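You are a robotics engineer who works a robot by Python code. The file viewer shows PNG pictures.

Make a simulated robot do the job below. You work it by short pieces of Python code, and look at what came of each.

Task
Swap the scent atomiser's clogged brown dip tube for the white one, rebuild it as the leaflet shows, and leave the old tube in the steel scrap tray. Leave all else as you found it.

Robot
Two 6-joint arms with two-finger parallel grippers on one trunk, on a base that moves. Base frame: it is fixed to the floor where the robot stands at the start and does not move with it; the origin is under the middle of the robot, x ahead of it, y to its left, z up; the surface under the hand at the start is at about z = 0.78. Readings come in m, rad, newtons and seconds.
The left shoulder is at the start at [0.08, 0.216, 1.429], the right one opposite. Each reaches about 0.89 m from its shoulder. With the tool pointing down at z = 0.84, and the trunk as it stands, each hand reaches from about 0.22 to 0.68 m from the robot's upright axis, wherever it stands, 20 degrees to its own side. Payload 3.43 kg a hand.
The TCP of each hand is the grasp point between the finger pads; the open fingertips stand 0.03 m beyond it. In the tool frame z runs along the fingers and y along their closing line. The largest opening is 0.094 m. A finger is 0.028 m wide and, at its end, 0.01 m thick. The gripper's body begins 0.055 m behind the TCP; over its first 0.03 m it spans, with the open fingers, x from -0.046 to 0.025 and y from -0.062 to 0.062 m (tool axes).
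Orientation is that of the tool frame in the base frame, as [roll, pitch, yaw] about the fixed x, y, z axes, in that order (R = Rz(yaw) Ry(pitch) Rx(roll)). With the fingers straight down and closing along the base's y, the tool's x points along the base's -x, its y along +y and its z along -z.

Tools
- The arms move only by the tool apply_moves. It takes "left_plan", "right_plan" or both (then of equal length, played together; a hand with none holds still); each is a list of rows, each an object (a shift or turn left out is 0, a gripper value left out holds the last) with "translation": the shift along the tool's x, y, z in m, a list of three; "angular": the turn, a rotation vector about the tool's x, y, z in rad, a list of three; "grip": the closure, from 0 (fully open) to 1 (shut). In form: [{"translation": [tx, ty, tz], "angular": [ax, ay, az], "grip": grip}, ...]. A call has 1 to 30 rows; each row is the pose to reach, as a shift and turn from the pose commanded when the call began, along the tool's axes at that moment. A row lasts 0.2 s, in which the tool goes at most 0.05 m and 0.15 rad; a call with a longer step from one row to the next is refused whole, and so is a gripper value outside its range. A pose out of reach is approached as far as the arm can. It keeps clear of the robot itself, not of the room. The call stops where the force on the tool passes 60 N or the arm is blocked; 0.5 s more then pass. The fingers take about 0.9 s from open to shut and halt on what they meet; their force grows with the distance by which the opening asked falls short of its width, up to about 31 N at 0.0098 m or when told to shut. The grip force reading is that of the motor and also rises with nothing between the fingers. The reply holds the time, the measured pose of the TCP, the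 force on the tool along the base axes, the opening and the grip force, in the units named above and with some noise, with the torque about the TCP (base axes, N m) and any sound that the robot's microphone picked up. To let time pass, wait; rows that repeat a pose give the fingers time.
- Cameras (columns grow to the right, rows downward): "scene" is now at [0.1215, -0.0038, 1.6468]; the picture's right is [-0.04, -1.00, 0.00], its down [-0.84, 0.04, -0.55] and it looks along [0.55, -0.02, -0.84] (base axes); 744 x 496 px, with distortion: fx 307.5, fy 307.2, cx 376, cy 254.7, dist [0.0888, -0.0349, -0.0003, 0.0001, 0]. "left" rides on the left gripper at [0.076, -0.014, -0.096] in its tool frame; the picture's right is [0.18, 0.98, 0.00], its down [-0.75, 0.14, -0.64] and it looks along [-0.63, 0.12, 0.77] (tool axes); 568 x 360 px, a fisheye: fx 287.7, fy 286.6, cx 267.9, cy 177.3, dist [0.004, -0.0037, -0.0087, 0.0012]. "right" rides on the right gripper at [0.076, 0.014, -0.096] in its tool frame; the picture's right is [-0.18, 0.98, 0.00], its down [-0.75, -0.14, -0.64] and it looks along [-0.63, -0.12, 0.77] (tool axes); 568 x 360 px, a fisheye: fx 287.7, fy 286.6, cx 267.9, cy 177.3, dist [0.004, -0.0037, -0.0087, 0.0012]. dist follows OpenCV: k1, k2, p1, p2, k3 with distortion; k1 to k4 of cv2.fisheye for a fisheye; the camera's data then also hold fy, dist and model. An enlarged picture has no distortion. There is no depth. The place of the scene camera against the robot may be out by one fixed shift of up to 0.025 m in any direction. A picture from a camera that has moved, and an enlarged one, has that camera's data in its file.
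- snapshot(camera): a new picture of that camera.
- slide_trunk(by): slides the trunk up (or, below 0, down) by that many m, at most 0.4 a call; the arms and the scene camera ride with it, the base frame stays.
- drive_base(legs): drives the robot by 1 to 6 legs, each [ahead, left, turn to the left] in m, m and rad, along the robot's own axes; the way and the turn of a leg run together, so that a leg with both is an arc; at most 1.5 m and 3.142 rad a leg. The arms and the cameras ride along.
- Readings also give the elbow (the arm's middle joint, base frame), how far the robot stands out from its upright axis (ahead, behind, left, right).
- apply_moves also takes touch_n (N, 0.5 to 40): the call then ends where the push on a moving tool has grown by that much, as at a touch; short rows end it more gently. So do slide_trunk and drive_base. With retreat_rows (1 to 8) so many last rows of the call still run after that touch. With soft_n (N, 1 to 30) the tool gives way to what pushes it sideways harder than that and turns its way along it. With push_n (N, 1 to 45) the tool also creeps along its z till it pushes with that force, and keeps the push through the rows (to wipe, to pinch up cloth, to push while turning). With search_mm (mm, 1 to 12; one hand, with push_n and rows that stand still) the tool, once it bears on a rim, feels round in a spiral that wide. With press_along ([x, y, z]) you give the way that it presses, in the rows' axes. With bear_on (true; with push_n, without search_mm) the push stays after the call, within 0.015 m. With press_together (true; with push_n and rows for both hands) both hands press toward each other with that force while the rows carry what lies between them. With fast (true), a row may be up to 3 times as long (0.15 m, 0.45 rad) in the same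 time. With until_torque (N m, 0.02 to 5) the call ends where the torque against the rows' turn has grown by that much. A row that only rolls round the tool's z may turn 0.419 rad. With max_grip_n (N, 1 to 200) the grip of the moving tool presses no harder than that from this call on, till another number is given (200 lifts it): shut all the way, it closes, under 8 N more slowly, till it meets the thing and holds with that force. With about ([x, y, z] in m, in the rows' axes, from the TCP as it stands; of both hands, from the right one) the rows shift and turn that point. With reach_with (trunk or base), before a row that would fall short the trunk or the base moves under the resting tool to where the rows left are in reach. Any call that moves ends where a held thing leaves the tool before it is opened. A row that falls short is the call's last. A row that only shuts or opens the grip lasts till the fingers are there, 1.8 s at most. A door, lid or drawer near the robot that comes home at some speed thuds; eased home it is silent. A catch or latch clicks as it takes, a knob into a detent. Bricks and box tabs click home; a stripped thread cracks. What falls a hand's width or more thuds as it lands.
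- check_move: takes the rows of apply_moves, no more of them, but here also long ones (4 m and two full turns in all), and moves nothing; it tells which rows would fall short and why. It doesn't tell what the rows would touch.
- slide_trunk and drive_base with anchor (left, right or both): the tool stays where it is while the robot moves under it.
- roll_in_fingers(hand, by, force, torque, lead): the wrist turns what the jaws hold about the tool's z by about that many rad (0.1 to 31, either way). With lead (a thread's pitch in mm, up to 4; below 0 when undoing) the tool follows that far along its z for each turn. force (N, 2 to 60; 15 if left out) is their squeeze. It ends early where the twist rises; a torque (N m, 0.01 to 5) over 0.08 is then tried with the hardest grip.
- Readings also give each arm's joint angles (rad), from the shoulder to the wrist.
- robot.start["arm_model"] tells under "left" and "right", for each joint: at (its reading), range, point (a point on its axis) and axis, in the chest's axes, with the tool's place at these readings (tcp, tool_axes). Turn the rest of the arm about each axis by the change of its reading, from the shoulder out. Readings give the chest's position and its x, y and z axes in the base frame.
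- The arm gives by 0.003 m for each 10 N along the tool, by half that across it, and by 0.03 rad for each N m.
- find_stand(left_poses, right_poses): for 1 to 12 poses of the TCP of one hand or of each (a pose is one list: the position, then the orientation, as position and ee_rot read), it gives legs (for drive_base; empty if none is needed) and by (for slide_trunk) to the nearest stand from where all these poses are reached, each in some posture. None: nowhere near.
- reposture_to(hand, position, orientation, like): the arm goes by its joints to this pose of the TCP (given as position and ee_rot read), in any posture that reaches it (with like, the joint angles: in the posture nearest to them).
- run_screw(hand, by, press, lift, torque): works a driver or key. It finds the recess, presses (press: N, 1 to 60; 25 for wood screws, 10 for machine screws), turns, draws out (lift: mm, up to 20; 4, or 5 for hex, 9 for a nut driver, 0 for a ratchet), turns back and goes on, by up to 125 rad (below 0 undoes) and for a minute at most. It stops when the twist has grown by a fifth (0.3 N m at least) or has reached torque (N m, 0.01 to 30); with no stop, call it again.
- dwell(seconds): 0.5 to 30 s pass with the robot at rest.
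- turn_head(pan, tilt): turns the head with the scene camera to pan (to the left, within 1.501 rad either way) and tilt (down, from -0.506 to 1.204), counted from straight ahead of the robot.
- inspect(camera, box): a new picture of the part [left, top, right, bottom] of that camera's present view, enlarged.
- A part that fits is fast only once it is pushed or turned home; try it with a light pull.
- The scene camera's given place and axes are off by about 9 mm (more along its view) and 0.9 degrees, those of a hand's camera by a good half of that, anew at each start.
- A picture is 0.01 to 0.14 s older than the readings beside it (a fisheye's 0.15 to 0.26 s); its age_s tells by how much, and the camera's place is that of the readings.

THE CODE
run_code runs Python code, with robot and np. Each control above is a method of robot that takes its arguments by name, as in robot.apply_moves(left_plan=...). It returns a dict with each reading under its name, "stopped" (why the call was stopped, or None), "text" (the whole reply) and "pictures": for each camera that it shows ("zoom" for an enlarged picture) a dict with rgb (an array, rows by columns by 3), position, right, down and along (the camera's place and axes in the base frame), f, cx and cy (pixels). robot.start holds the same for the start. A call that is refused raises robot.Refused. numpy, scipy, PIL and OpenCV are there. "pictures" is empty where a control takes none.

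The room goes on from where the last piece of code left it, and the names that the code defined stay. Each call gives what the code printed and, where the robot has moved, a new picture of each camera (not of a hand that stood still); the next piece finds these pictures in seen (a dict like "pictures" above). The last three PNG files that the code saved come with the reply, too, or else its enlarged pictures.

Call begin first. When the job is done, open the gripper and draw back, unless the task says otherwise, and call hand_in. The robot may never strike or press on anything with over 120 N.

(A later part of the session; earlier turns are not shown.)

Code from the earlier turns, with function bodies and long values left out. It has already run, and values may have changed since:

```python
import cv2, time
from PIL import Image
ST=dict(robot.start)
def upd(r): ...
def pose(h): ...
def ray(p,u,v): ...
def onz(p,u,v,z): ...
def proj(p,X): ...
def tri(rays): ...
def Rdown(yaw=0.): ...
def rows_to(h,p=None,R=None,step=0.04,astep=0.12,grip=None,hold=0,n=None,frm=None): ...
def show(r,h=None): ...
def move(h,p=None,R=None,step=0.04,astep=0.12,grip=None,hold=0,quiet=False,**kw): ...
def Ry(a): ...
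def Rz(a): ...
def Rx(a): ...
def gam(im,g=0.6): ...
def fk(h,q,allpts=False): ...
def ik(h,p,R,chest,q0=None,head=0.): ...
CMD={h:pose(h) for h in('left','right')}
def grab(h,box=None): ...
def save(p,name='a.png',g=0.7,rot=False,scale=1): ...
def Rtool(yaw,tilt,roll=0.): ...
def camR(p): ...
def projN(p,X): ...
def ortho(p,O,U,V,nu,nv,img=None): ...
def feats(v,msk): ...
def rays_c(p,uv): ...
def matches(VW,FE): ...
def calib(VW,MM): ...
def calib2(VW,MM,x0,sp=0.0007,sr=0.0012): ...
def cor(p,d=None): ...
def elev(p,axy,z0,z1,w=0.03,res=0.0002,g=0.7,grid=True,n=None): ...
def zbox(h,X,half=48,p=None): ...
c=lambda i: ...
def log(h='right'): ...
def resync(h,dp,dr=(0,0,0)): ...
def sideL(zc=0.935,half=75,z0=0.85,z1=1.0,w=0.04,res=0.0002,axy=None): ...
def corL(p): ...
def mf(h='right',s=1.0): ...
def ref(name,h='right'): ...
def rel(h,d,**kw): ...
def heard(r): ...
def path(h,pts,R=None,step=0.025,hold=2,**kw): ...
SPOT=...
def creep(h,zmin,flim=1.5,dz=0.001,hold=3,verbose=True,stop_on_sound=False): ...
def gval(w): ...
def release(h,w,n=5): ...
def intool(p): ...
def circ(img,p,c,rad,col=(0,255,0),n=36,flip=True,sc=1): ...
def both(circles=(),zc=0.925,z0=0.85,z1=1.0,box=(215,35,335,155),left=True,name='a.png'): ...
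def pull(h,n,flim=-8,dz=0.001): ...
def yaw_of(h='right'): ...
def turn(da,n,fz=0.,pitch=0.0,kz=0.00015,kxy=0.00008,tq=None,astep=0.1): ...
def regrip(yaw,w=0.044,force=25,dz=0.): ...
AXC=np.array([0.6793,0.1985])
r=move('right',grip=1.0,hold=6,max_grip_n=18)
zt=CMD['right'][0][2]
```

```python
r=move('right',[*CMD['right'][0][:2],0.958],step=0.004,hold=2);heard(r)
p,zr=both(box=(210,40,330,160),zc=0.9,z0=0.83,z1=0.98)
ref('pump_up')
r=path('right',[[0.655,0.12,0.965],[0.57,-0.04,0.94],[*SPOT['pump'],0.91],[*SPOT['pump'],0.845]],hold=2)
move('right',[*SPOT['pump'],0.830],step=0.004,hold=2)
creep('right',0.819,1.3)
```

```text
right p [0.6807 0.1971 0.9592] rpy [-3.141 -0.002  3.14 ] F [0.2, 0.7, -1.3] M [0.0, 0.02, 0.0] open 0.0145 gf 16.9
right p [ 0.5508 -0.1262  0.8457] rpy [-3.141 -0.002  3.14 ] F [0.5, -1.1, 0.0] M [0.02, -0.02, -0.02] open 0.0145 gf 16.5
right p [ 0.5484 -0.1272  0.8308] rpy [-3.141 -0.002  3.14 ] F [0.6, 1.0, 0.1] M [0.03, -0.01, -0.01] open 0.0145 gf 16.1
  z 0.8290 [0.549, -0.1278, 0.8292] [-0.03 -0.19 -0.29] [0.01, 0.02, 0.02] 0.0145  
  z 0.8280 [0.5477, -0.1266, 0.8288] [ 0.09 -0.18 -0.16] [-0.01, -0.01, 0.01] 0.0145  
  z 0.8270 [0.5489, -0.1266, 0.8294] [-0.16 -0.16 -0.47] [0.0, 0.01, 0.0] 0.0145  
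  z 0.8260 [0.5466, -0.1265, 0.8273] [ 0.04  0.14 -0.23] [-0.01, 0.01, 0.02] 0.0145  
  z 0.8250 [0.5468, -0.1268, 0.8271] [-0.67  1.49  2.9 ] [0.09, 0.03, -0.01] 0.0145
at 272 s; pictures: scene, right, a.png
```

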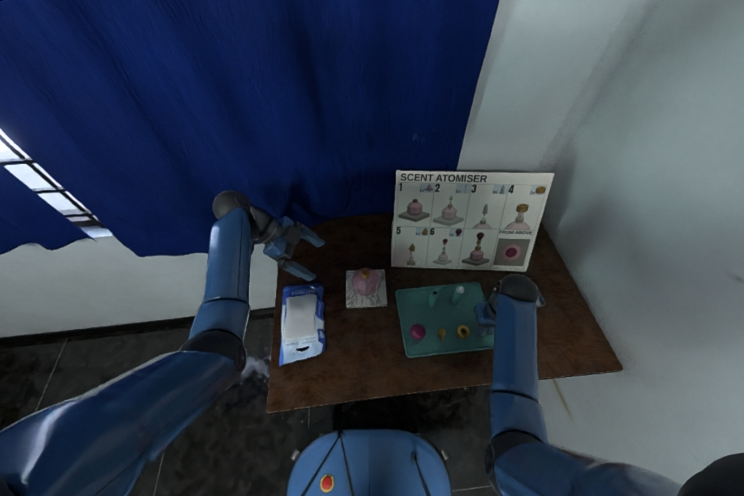

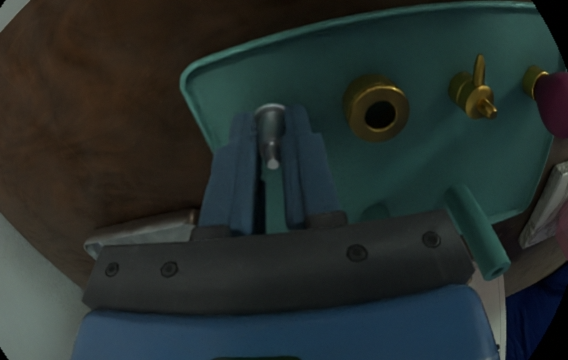

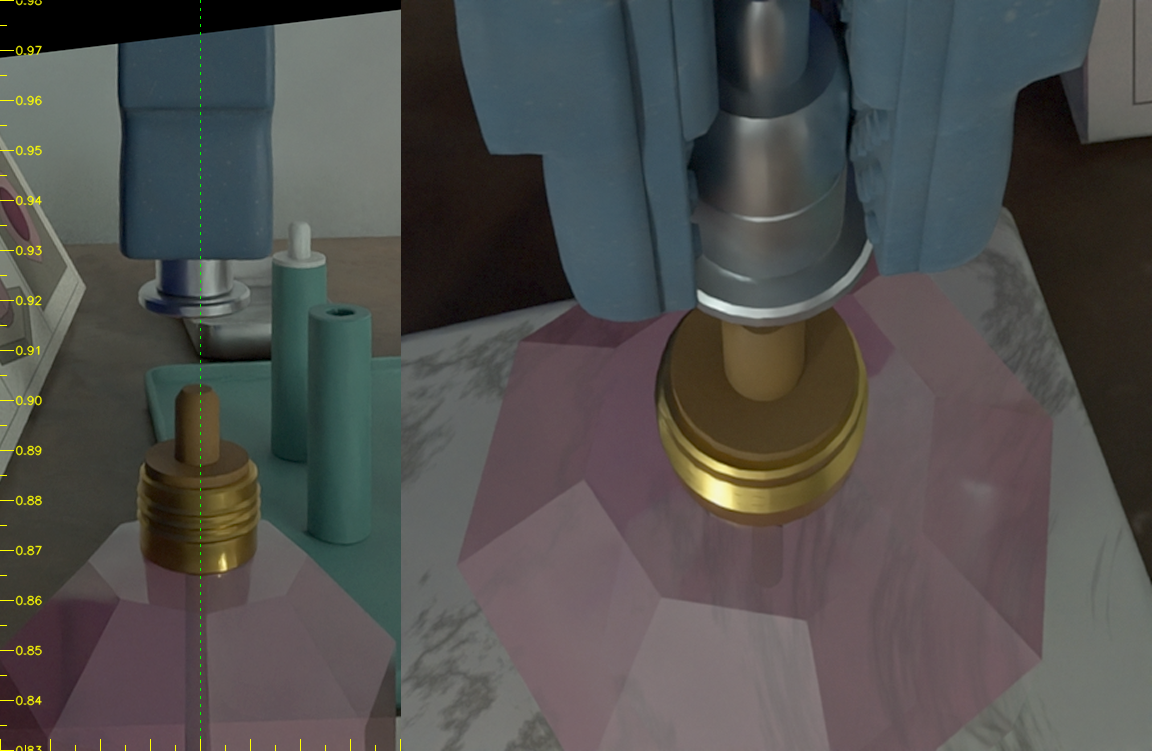

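```python
rel('right',[0,0,0.0005],hold=2,quiet=True)
ref('pump_tray')
release('right',0.03)
r=move('right',[*SPOT['pump'],0.91],step=0.015,hold=1);heard(r)
r=move('right',grip=0,hold=2,quiet=True)
TV=[]
for P,R in (([0.60,-0.22,0.93],Rtool(-0.2,0.15)),([0.63,-0.17,0.94],Rtool(-0.9,0.05))):
    r=path('right',[P],R,step=0.012,hold=3)
    v=cor(grab('right'));v['z']=cor(grab('right',[150,0,400,230]));TV.append(v)
def topv(v,x0,x1,y0,y1,z,res=0.0004):
    im,_=ortho(v,(x1,y1,z),(0,-res,0),(-res,0,0),int((y1-y0)/res),int((x1-x0)/res)); im=gam(im,0.7).copy()
    for x in np.arange(np.ceil(x0*50)/50,x1,0.02): k=int(round((x1-x)/res));im[min(k,im.shape[0]-1),::4]=(255,255,0);cv2.putText(im,'%.2f'%x,(0,k-2),0,0.4,(255,255,0))
    for y in np.arange(np.ceil(y0*50)/50,y1,0.02): k=int(round((y1-y)/res));im[::4,min(k,im.shape[1]-1)]=(255,255,0);cv2.putText(im,'%.2f'%y,(k,12),0,0.4,(255,255,0))
    return im
Image.fromarray(np.vstack([np.hstack([topv(v['z'],0.57,0.74,-0.36,-0.15,z) for v in TV]) for z in (0.782,0.797)])).save('a.png')
```

```text
right p [ 0.5478 -0.1266  0.8256] rpy [-3.139 -0.002  3.138] F [0.5, 0.5, 0.4] M [-0.02, 0.06, -0.01] open 0.0356 gf 0.0
right p [ 0.5475 -0.1264  0.911 ] rpy [-3.139 -0.001  3.138] F [0.2, -1.4, 0.3] M [0.0, 0.01, -0.01] open 0.0296 gf 0.0
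right p [ 0.5995 -0.2207  0.9306] rpy [3.14  0.146 2.933] F [0.0, 0.1, 0.2] M [0.02, 0.0, 0.02] open 0.094 gf 0.1
right p [ 0.6279 -0.1691  0.9406] rpy [-3.141  0.054  2.239] F [0.3, -0.5, -0.4] M [0.0, -0.02, 0.02] open 0.094 gf 0.0
at 283 s; pictures: scene, right, a.png
```

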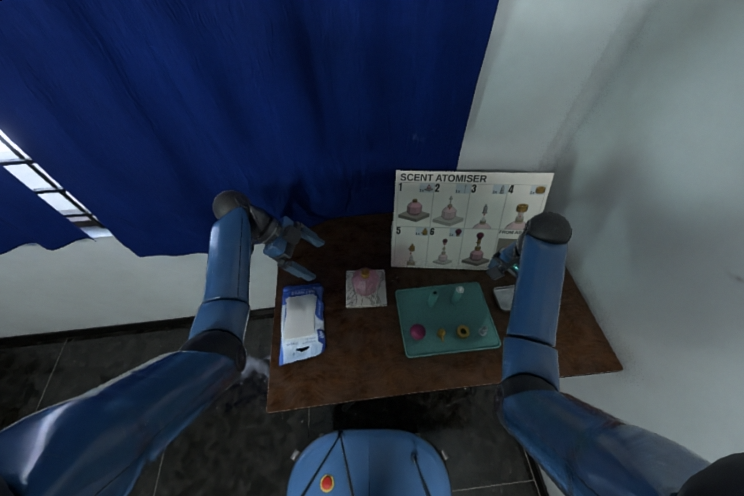

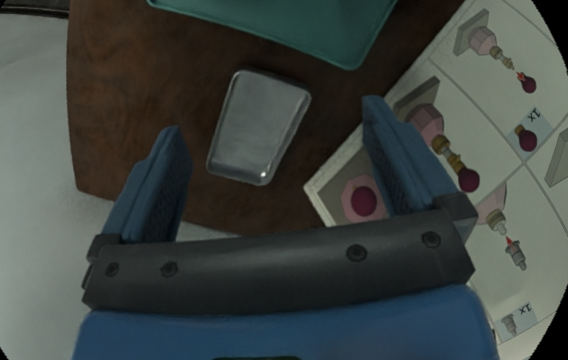

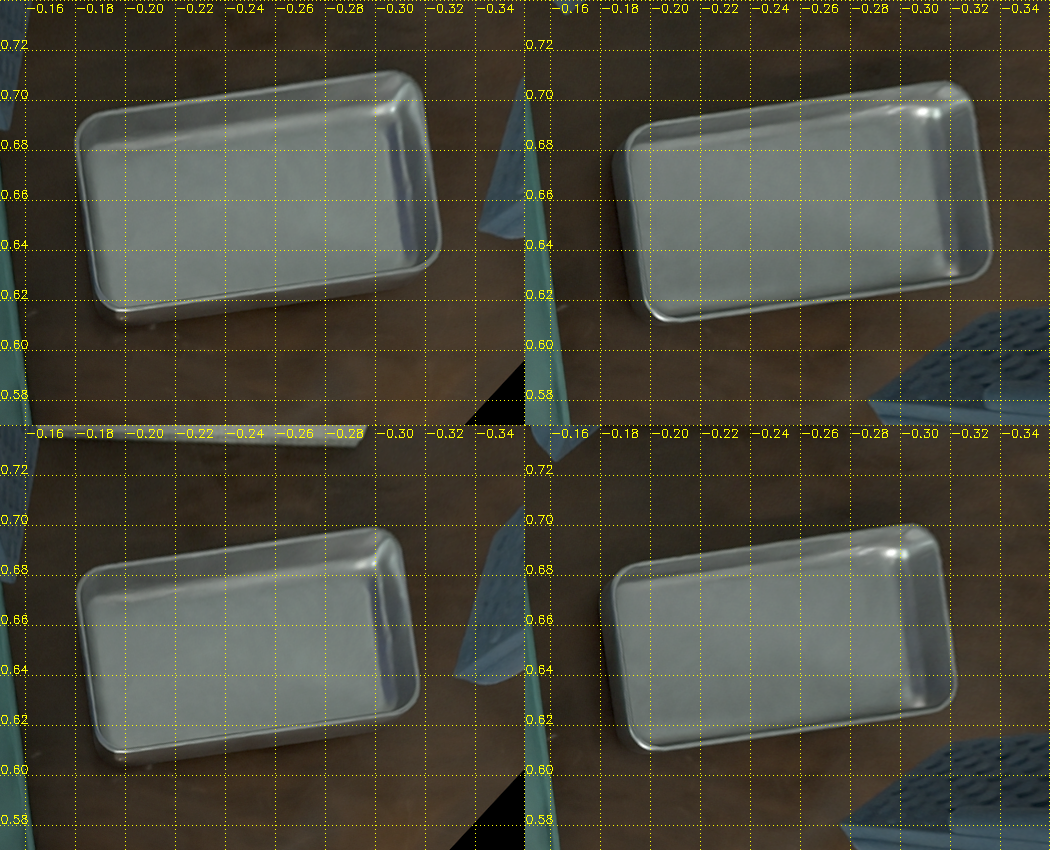

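```python
th=np.radians(33); Rg=Rtool(0,th)
corner=np.array([0.6798-0.003,0.1983,0.8897])
Pg=corner-Rg@np.array([0.014,0,0.03]);print(Pg)
r=path('right',[[0.61,-0.05,0.96]],Rtool(0,0.2),step=0.015,hold=0)
r=move('right',grip=gval(0.028),hold=1,quiet=True)
r=path('right',[[0.65,0.13,0.965],[*Pg[:2],0.96]],Rg,hold=1)
r=move('right',Pg+[0,0,0.006],step=0.008,hold=3);log()
p,zr=both(box=(210,50,330,170),zc=0.9,z0=0.83,z1=0.98)
```

```text
[0.6722 0.1983 0.9225]
right p [ 0.6092 -0.0487  0.9597] rpy [-3.14   0.198  3.135] F [0.5, 0.4, -0.6] M [0.0, -0.02, 0.0] open 0.094 gf 0.0
right p [0.6716 0.1991 0.9602] rpy [3.135 0.575 3.137] F [-0.8, 0.1, -0.4] M [0.0, -0.01, -0.02] open 0.0282 gf 0.1
right p [0.671  0.1978 0.9297] rpy [3.137 0.575 3.137] F [-1.0, -0.1, 0.1] M [-0.02, 0.0, -0.01] open 0.0282 gf 0.0
  meas [-1.2 -0.5  1.2] [ 3.9  0.9 -2.1] | fk [-1.1 -0.5  1.5] [ 3.1  1.3 -5.1] | cam [-0.1  0.2  0.5] [ 3.3  1.9 -6.2]
at 294 s; pictures: scene, right, a.png
```

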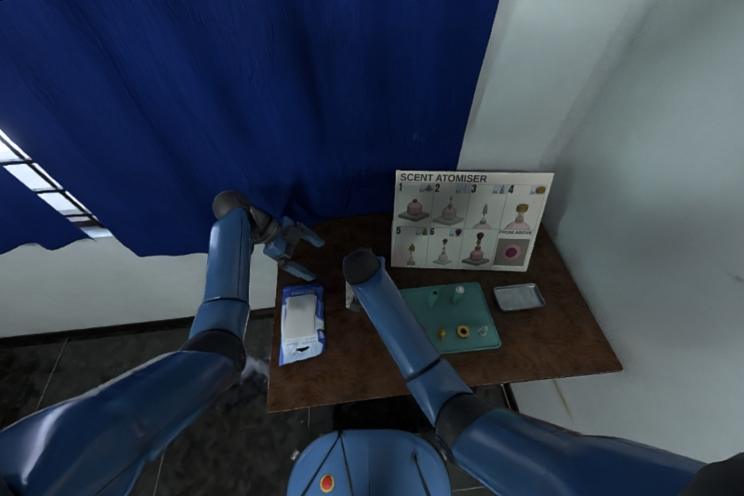

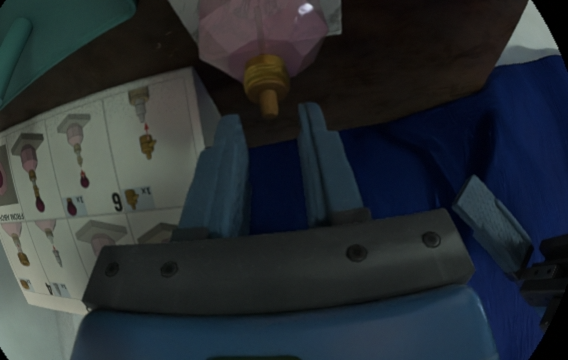

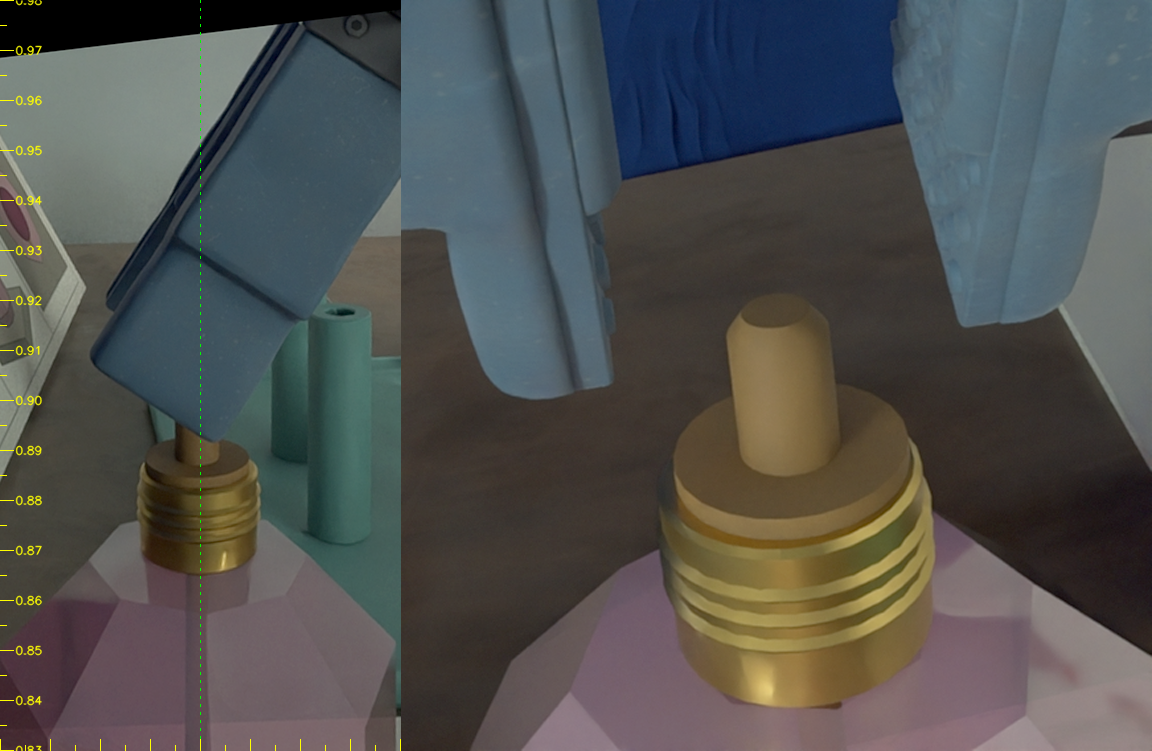

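```python
r=rel('right',[0,-0.0005,-0.0072],step=0.003,hold=3)
r=move('right',grip=gval(0.014),hold=3)
p,zr=both(box=(210,50,330,170),zc=0.9,z0=0.83,z1=0.98,name='b.png')
r=move('right',grip=1.0,hold=6,max_grip_n=15);heard(r);mf()
p,zr=both(box=(210,50,330,170),zc=0.9,z0=0.83,z1=0.98)
```

```text
right p [0.6716 0.1978 0.9217] rpy [3.135 0.575 3.137] F [0.0, 0.4, -0.6] M [0.0, 0.02, -0.02] open 0.0282 gf 0.1
right p [0.6718 0.1981 0.922 ] rpy [3.137 0.575 3.137] F [-0.2, 0.8, 0.0] M [0.01, -0.02, 0.01] open 0.0142 gf 0.1
right p [0.6721 0.1978 0.922 ] rpy [3.138 0.572 3.134] F [-0.2, 0.2, 1.1] M [0.01, -0.01, 0.01] open 0.0078 gf 14.6
  meanF [-0.5 -0.1  0.7] M [0.0, 0.04, 0.0] open 0.0078 gf 13.9 p [0.6721, 0.1978, 0.922]
at 300 s; pictures: scene, right, b.png, a.png
```

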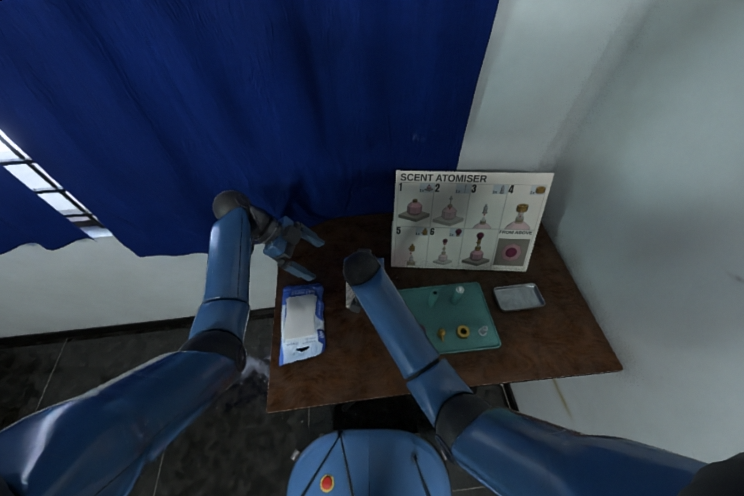

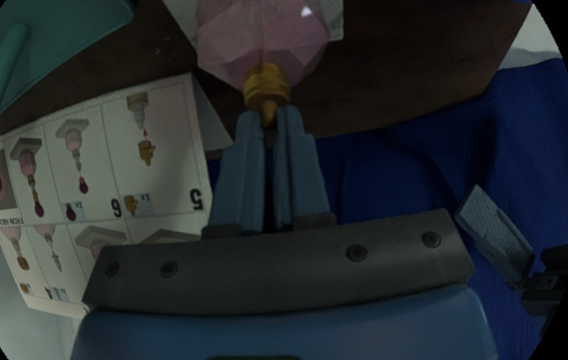

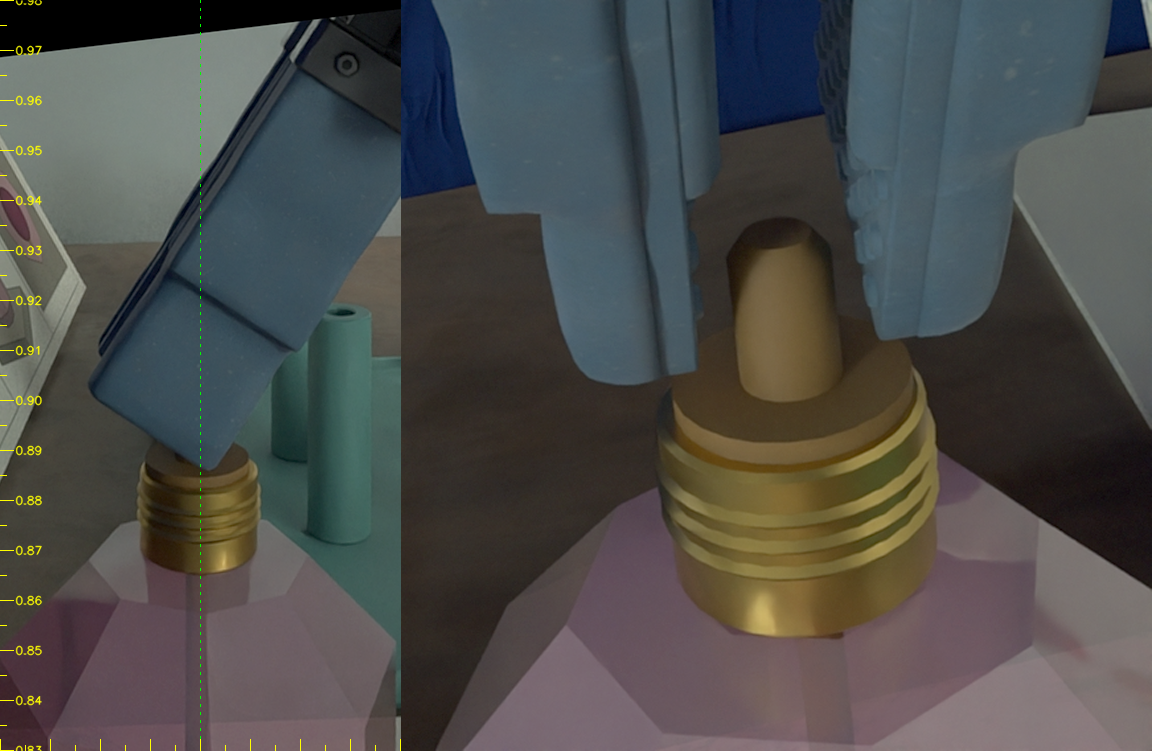

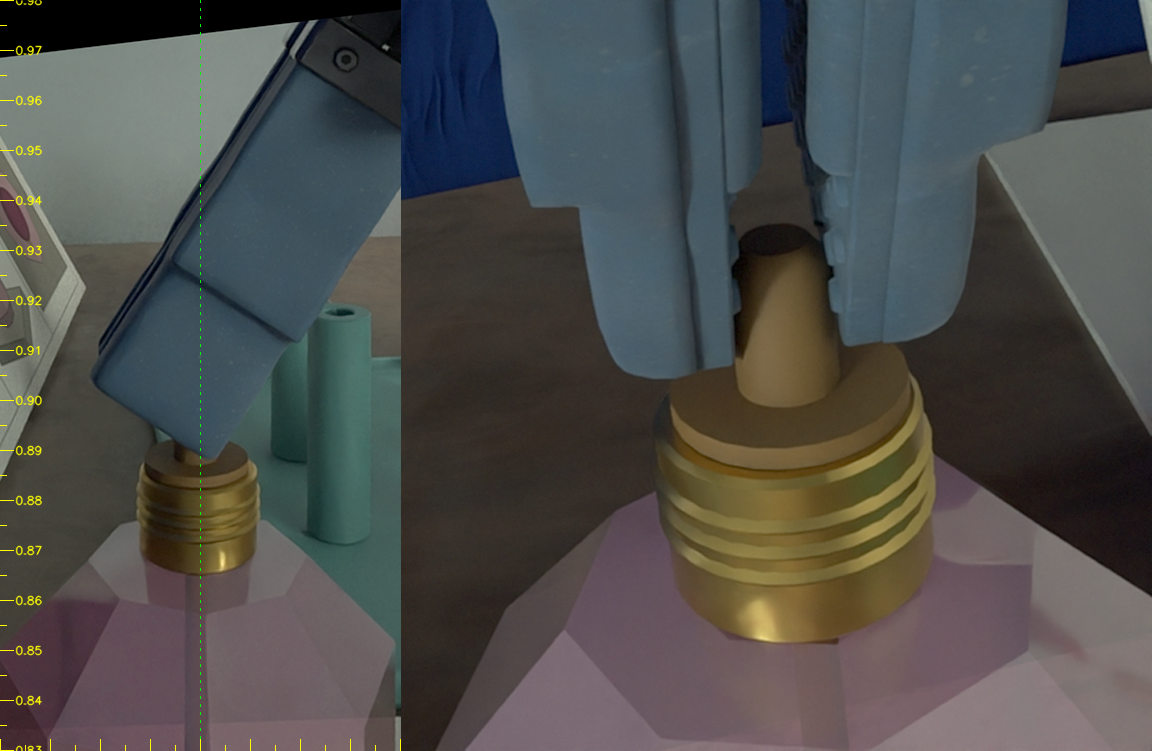

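```python
G_TUBE=CMD['right']
pull('right',4,-4,0.0015)
p,zr=both(box=(210,30,330,150),zc=0.9,z0=0.83,z1=0.98,name='b.png')
if ST['right_mean force'][2]>-2:
    pull('right',8,-3,0.0105)
    p,zr=both(box=(200,0,340,140),zc=0.93,z0=0.85,z1=1.0)
```

```text
z 0.9228 [0.6724, 0.1975, 0.9234] [-0.38, 0.17, 0.11] 0.0078  
  z 0.9243 [0.6734, 0.1979, 0.9266] [-0.19, 0.23, 0.13] 0.0078  
  z 0.9258 [0.6736, 0.198, 0.9267] [-0.02, -0.46, 0.13] 0.0078  
  z 0.9273 [0.6733, 0.1983, 0.9288] [-0.23, 0.19, -0.28] 0.0078  
  z 0.9378 [0.6741, 0.1982, 0.9384] [0.14, -0.27, 0.04] 0.0078  
  z 0.9483 [0.6736, 0.1977, 0.948] [-0.21, -0.04, 0.17] 0.0078  
  z 0.9588 [0.6734, 0.197, 0.9595] [0.02, 0.06, 0.17] 0.0078  
  z 0.9693 [0.674, 0.1996, 0.9701] [-0.1, 0.08, 0.64] 0.0078  
  z 0.9798 [0.6723, 0.199, 0.9801] [-0.03, -0.26, -0.03] 0.0078  
  z 0.9903 [0.6725, 0.1996, 0.9917] [-0.01, -0.12, 0.19] 0.0078  
  z 1.0008 [0.6726, 0.1987, 1.0014] [-0.26, 0.38, 0.19] 0.0078  
  z 1.0113 [0.6727, 0.1989, 1.0129] [-0.14, -0.24, 0.06] 0.0078
at 311 s; pictures: scene, right, b.png, a.png
```

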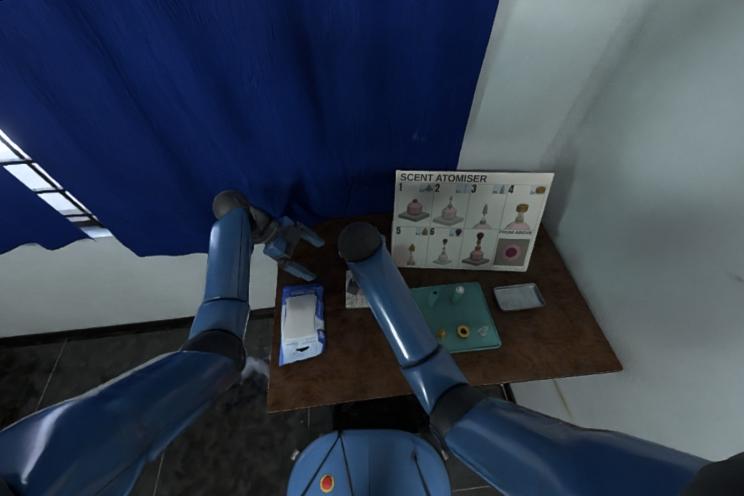

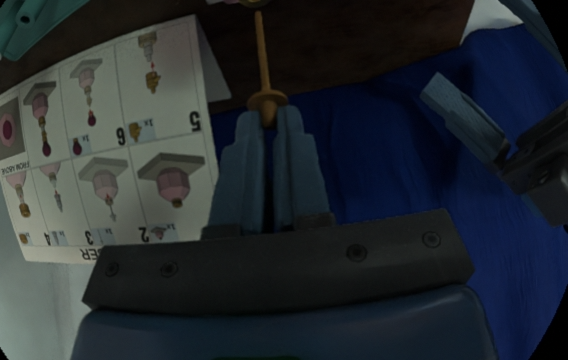

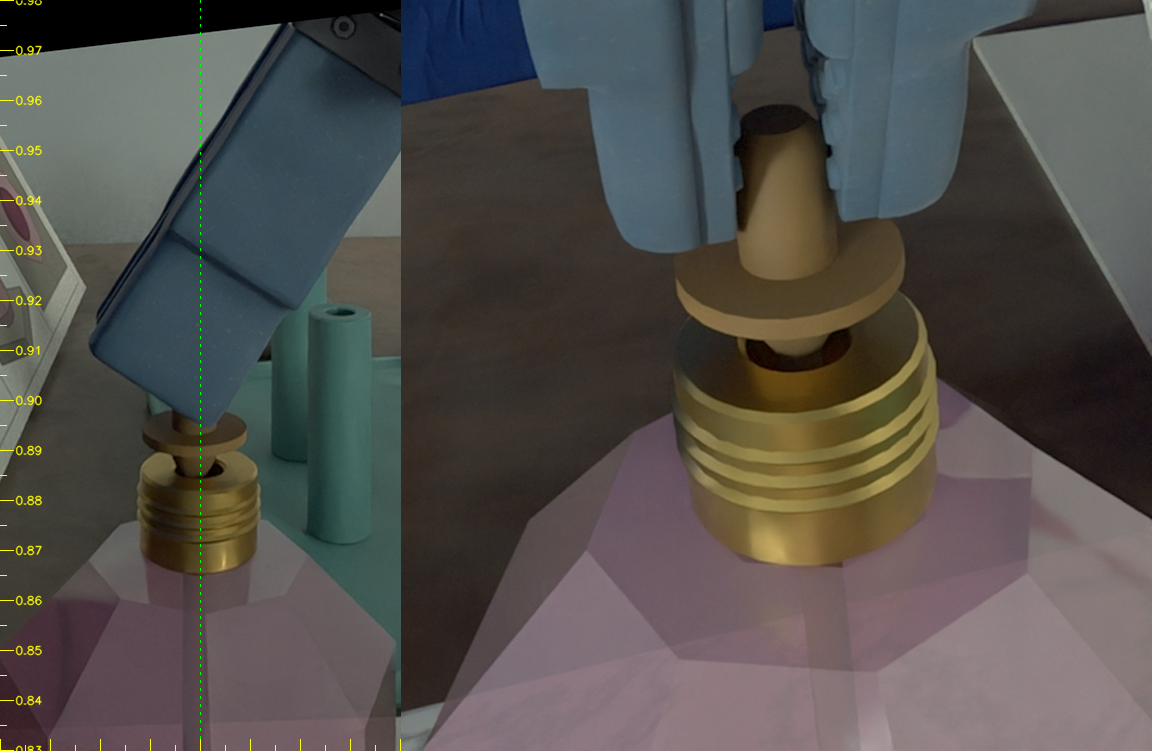

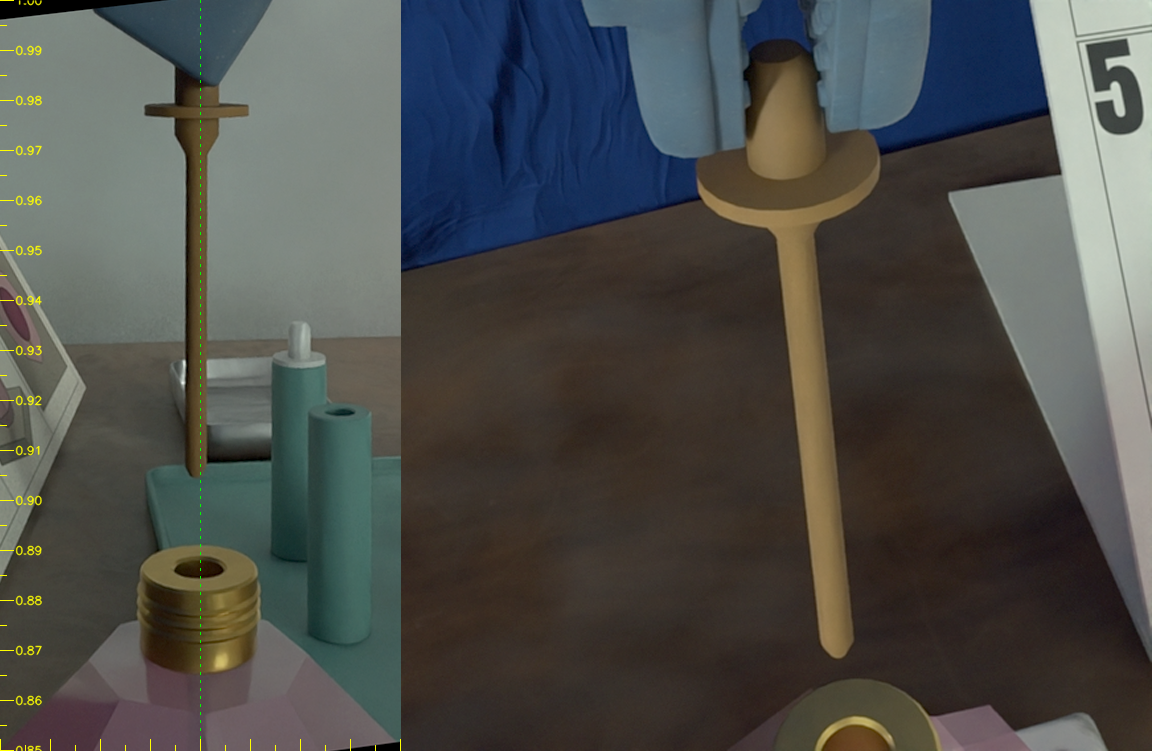

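```python
tipT=CMD['right'][1].T@(np.array([0.6805,0.1983,0.9045])-CMD['right'][0]); print(tipT)
yw=np.radians(98.5); Rd=Rtool(yw,np.radians(-39))
sdir=np.array([np.sin(np.radians(8.5)),-np.cos(np.radians(8.5)),0]); C=np.array([0.650,-0.247,0.782])
tipW=C+0.050*sdir+[0,0,0.0025]
Pd=tipW-Rd@tipT; print('TCP',Pd)
for nm,t in dict(c1=(-0.014,0,0.03),c2=(0.014,0,0.03),body=(-0.046,0,-0.055),body2=(-0.046,0,-0.12),wrist=(0,0,-0.205),cam=(0.076,0,-0.096)).items():
    X=Pd+Rd@np.array(t); print(nm,X,'s',(X-C)@sdir)
print(ik('right',Pd,Rd,ST['chest position'],ST['right_joint angles']))
r=path('right',[[0.64,0.10,1.015],[0.61,-0.14,1.005]],Rtool(0,0.35),step=0.02,hold=0)
r=path('right',[[0.62,-0.19,0.965]],Rtool(0.8,0.0),step=0.005,hold=0)
r=path('right',[Pd+[0,0,0.085]],Rd,step=0.005,hold=2)
print(r['right_elbow'],r['right_joint angles'])
```

```text
[0.0512 0.0005 0.0941]
TCP [ 0.6433 -0.1985  0.8254]
c1 [ 0.6444 -0.2064  0.7933] s -0.04099490624744878
c2 [ 0.6477 -0.2279  0.8109] s -0.0192348193266536
body [ 0.6329 -0.1289  0.8392] s -0.11935581025330805
body2 [ 0.6268 -0.0884  0.8897] s -0.16026163567154744
wrist [ 0.6242 -0.0709  0.9847] s -0.178005154683763
cam [ 0.6431 -0.1971  0.9478] s -0.050346138988600915
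(array([ 0.0965,  0.2578,  0.    ,  1.0981, -0.6987, -1.2507, -1.6235]), 6.201545367917221e-14)
right p [ 0.6087 -0.1382  1.0071] rpy [-3.141  0.346  3.133] F [-0.1, 0.2, 0.3] M [-0.02, -0.01, -0.02] open 0.0078 gf 14.0
right p [ 0.6168 -0.1917  0.9665] rpy [ 3.138  0.001 -2.341] F [0.2, 0.0, -0.5] M [0.01, 0.0, 0.0] open 0.0078 gf 13.5
right p [ 0.6421 -0.1968  0.9102] rpy [ 3.137 -0.679 -1.43 ] F [0.2, 0.8, 0.2] M [-0.03, 0.0, -0.03] open 0.0078 gf 13.9
[0.3061, -0.0402, 1.0821] [0.098, 0.204, 0.0, 1.449, -0.661, -1.492, -1.806]
at 322 s; pictures: scene, right
```

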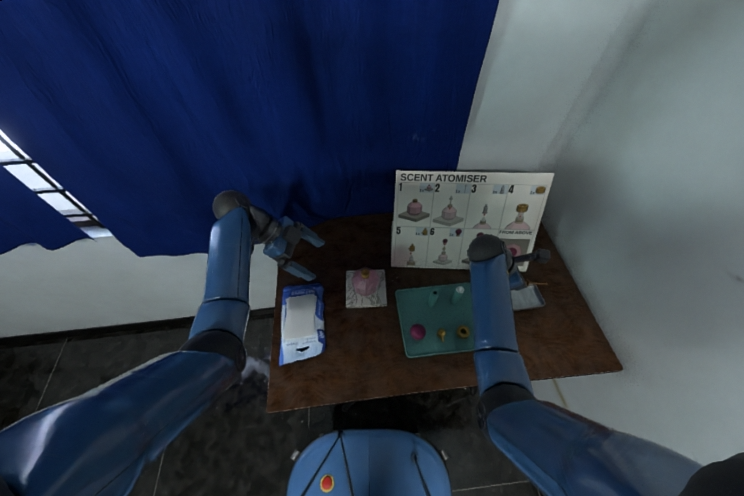

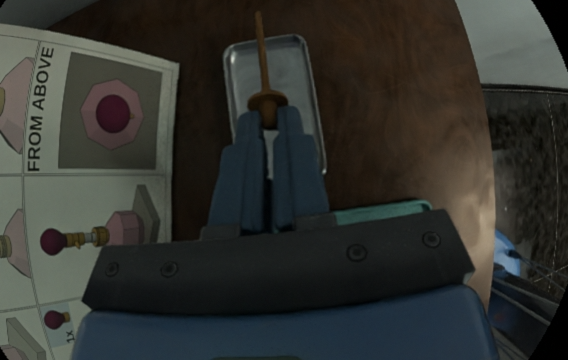

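```python
Rd=Rtool(yw,np.radians(-37)); Pd=tipW-Rd@tipT
r=move('right',Pd+[0,0,0.028],Rd,step=0.008,hold=2)
zs=zbox('scene',[0.64,-0.17,0.83],55);save(zs,'a.png')
zl=zbox('left',[0.64,-0.1,0.87],48);save(zl,'b.png',rot=True)
```

```text
right p [ 0.642  -0.1987  0.858 ] rpy [ 3.141 -0.644 -1.423] F [-0.4, 0.1, -0.2] M [0.02, 0.0, -0.03] open 0.0078 gf 13.8
at 324 s; pictures: scene, right, a.png, b.png
```

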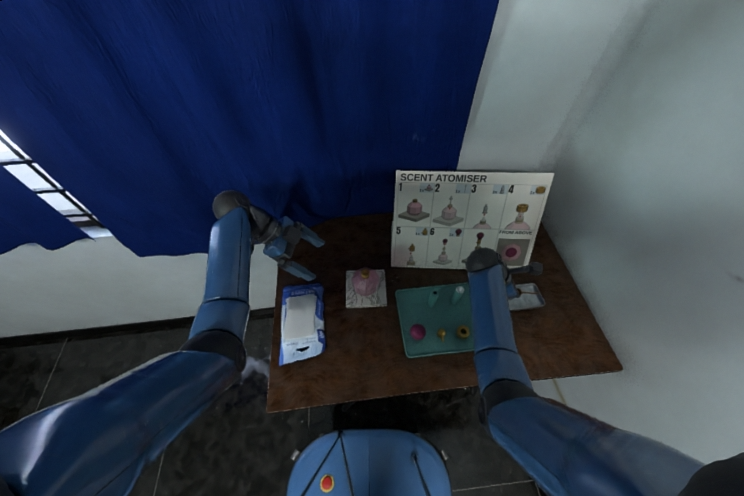

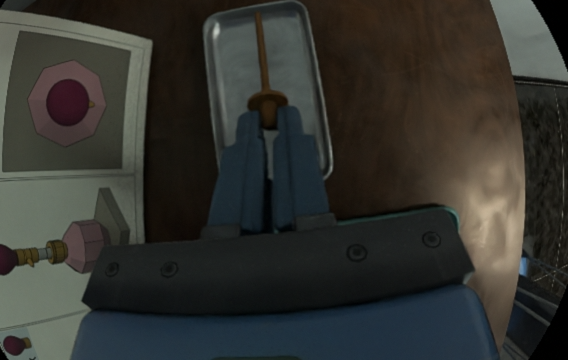

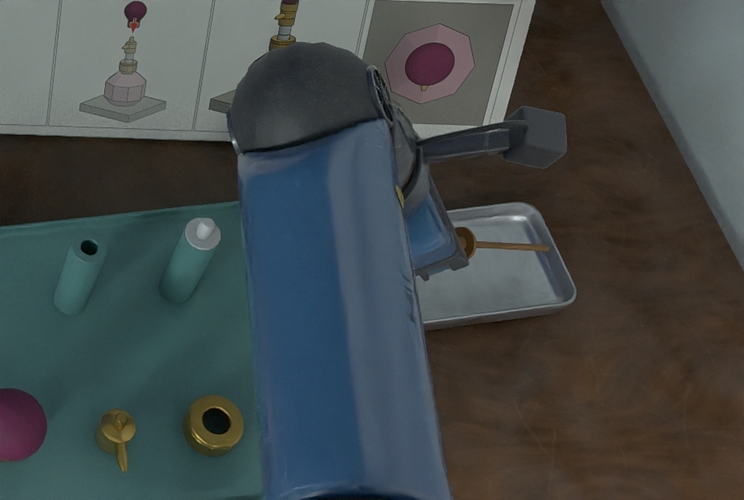

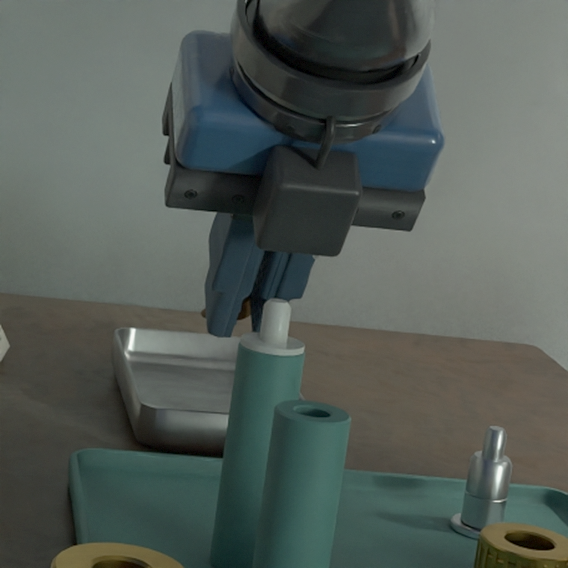

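```python
r=move('right',Pd+[0,0,0.012],step=0.004,hold=3); print(r['right_mean force'])
creep('right',Pd[2]+0.001,0.8,dz=0.002)
zs=zbox('scene',[0.65,-0.24,0.80],42);save(zs,'a.png')
zr=grab('right',[170,0,370,170]);save(zr,'b.png',rot=True)
```

```text
right p [ 0.6413 -0.2003  0.8425] rpy [ 3.141 -0.644 -1.423] F [-0.1, 0.3, 0.7] M [-0.03, 0.03, 0.01] open 0.0078 gf 13.7
[0.14, -0.13, -0.1]
  z 0.8388 [0.64, -0.1998, 0.8402] [0.03 0.02 0.04] [0.02, 0.06, -0.01] 0.0078  
  z 0.8368 [0.6392, -0.2005, 0.8393] [ 0.02 -0.04 -0.2 ] [-0.01, 0.0, 0.02] 0.0078  
  z 0.8348 [0.64, -0.2006, 0.8357] [ 0.03 -0.27 -0.17] [-0.02, 0.01, 0.02] 0.0078  
  z 0.8328 [0.641, -0.1988, 0.8334] [0.17 0.   0.1 ] [-0.04, 0.0, -0.04] 0.0076  
  z 0.8308 [0.6404, -0.2007, 0.8308] [-0.06 -0.15  0.18] [-0.01, -0.03, 0.0] 0.0076  
  z 0.8288 [0.6409, -0.2001, 0.8297] [0.18 0.17 0.1 ] [-0.05, -0.01, 0.0] 0.0076
at 331 s; pictures: scene, right, a.png, b.png
```

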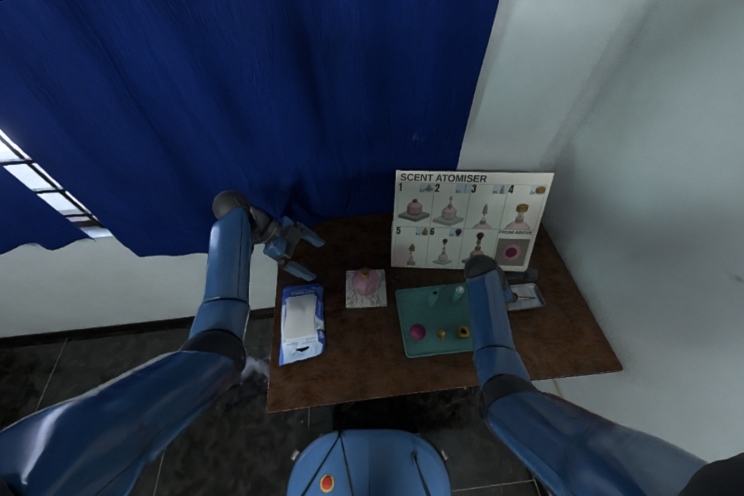

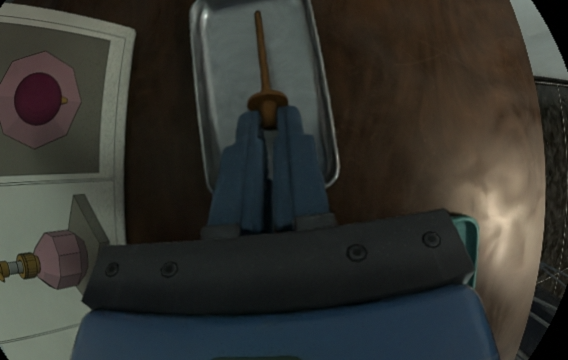

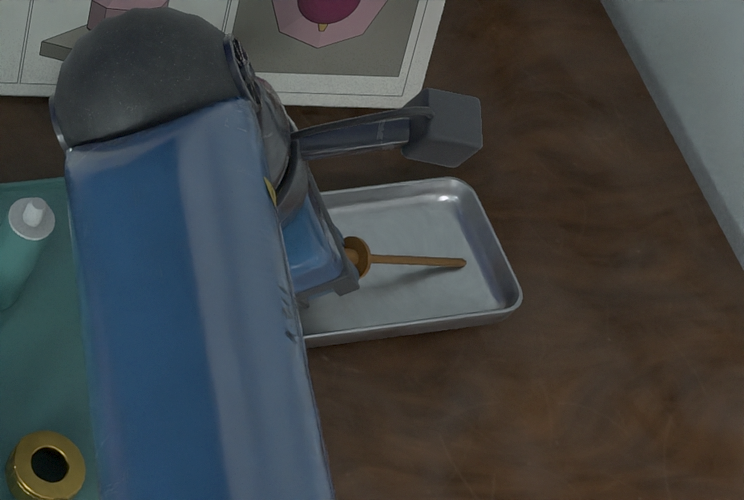

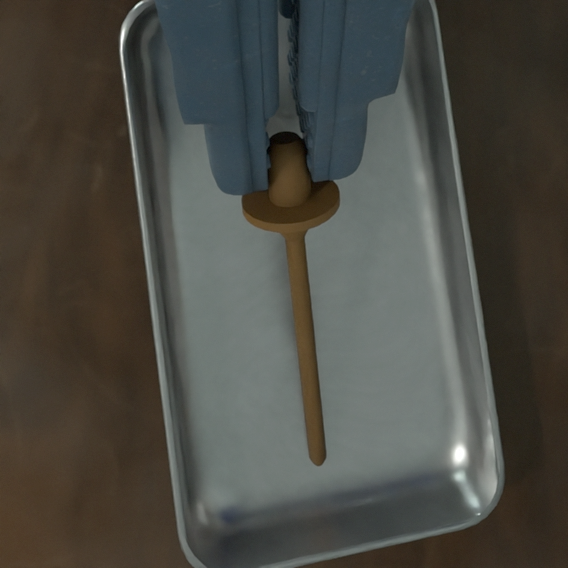

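```python
r=move('right',grip=gval(0.028),hold=5);heard(r)
r=upd(robot.dwell(seconds=1));heard(r)
zr=grab('right',[170,0,370,170]);save(zr,'b.png',rot=True)
r=rel('right',[0,0,0.09],step=0.012,hold=1);heard(r)
r=path('right',[[0.62,-0.17,0.94]],Rtool(0.8,0.0),step=0.004,hold=0)
r=path('right',[[0.625,-0.10,0.94]],Rtool(0,0.0),step=0.008,hold=1)
zs=zbox('scene',[0.65,-0.24,0.80],42);save(zs,'a.png')
```

```text
right p [ 0.6407 -0.2     0.8292] rpy [ 3.14  -0.644 -1.423] F [-1.0, 0.0, -0.2] M [-0.02, -0.03, -0.03] open 0.0278 gf 0.1
right p [ 0.6404 -0.1997  0.9192] rpy [ 3.141 -0.644 -1.423] F [-0.3, 0.0, 0.2] M [-0.02, 0.01, 0.03] open 0.0278 gf 0.1
right p [ 0.6173 -0.1692  0.94  ] rpy [ 3.137 -0.002 -2.348] F [-0.3, 0.6, -0.7] M [0.02, -0.01, -0.02] open 0.0278 gf 0.1
right p [ 0.6222 -0.0982  0.9408] rpy [3.14  0.002 3.131] F [0.2, -0.3, -0.4] M [-0.01, 0.02, 0.02] open 0.0278 gf 0.0
at 340 s; pictures: scene, right, b.png, a.png
```

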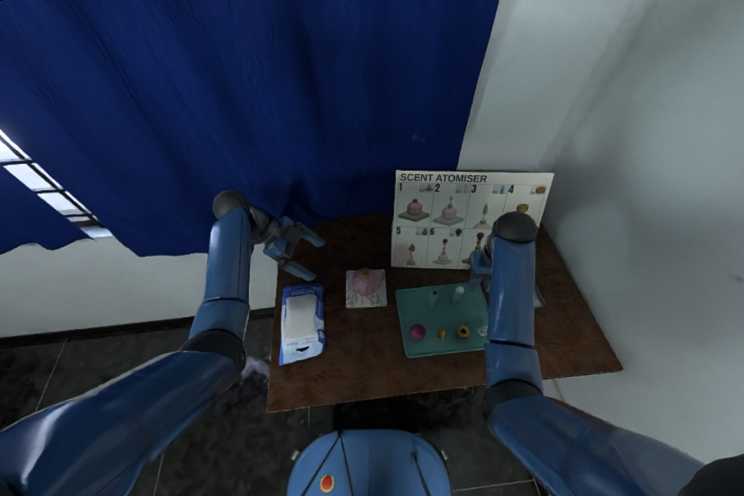

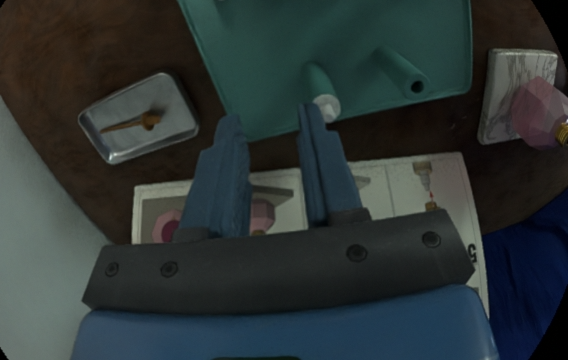

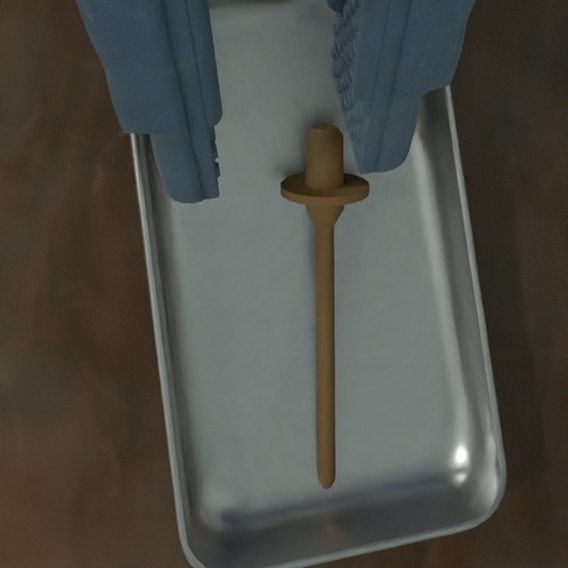

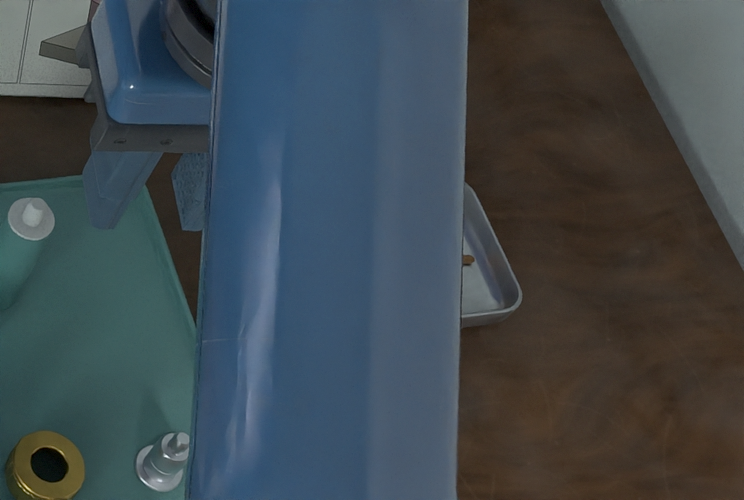

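```python
W=np.array([0.634,-0.0596])
r=move('right',[*W,0.935],Rdown(),step=0.015,hold=1,grip=gval(0.022))
r=move('right',[*W,0.903],step=0.008,hold=3);log()
zt=CMD['right'][0][2]
def both2(axy,circles=(),z0=0.80,z1=0.95,box=(210,50,330,170),name='a.png'):
    zr=grab('right',box); H=751
    b=cv2.resize(gam(zr['rgb'],0.65)[::-1,::-1],(H,H),interpolation=cv2.INTER_CUBIC)
    for zt,rad in circles: circ(b,intool(zr),(0,0.0005,zt),rad,sc=H/568)
    p=corL(zbox('left',[*axy,(z0+z1)/2-0.0055],48))
    im=elev(p,axy,z0,z1,w=0.04,res=(z1-z0)/750)[0]
    Image.fromarray(np.hstack([im,b])).save(name); return p,zr
both2(W,[(zt-0.8625,0.0103),(zt-0.8765,0.003)])
```

```text
right p [ 0.6306 -0.0568  0.936 ] rpy [ 3.14  -0.001  3.14 ] F [0.3, 0.4, -0.2] M [-0.04, 0.0, -0.05] open 0.023 gf 0.1
right p [ 0.6323 -0.0588  0.9037] rpy [3.139 0.001 3.14 ] F [1.3, -0.4, 0.4] M [0.02, -0.03, 0.02] open 0.023 gf 0.0
  meas [-1.7  0.8  0.7] [ 2.6 -1.  -1.6] | fk [-2.5  0.6  2.4] [ 1.8 -2.2 -1.3] | cam [-1.7  0.8  1.5] [ 2.1 -0.9 -0.8]
at 343 s; pictures: scene, right, a.png
```

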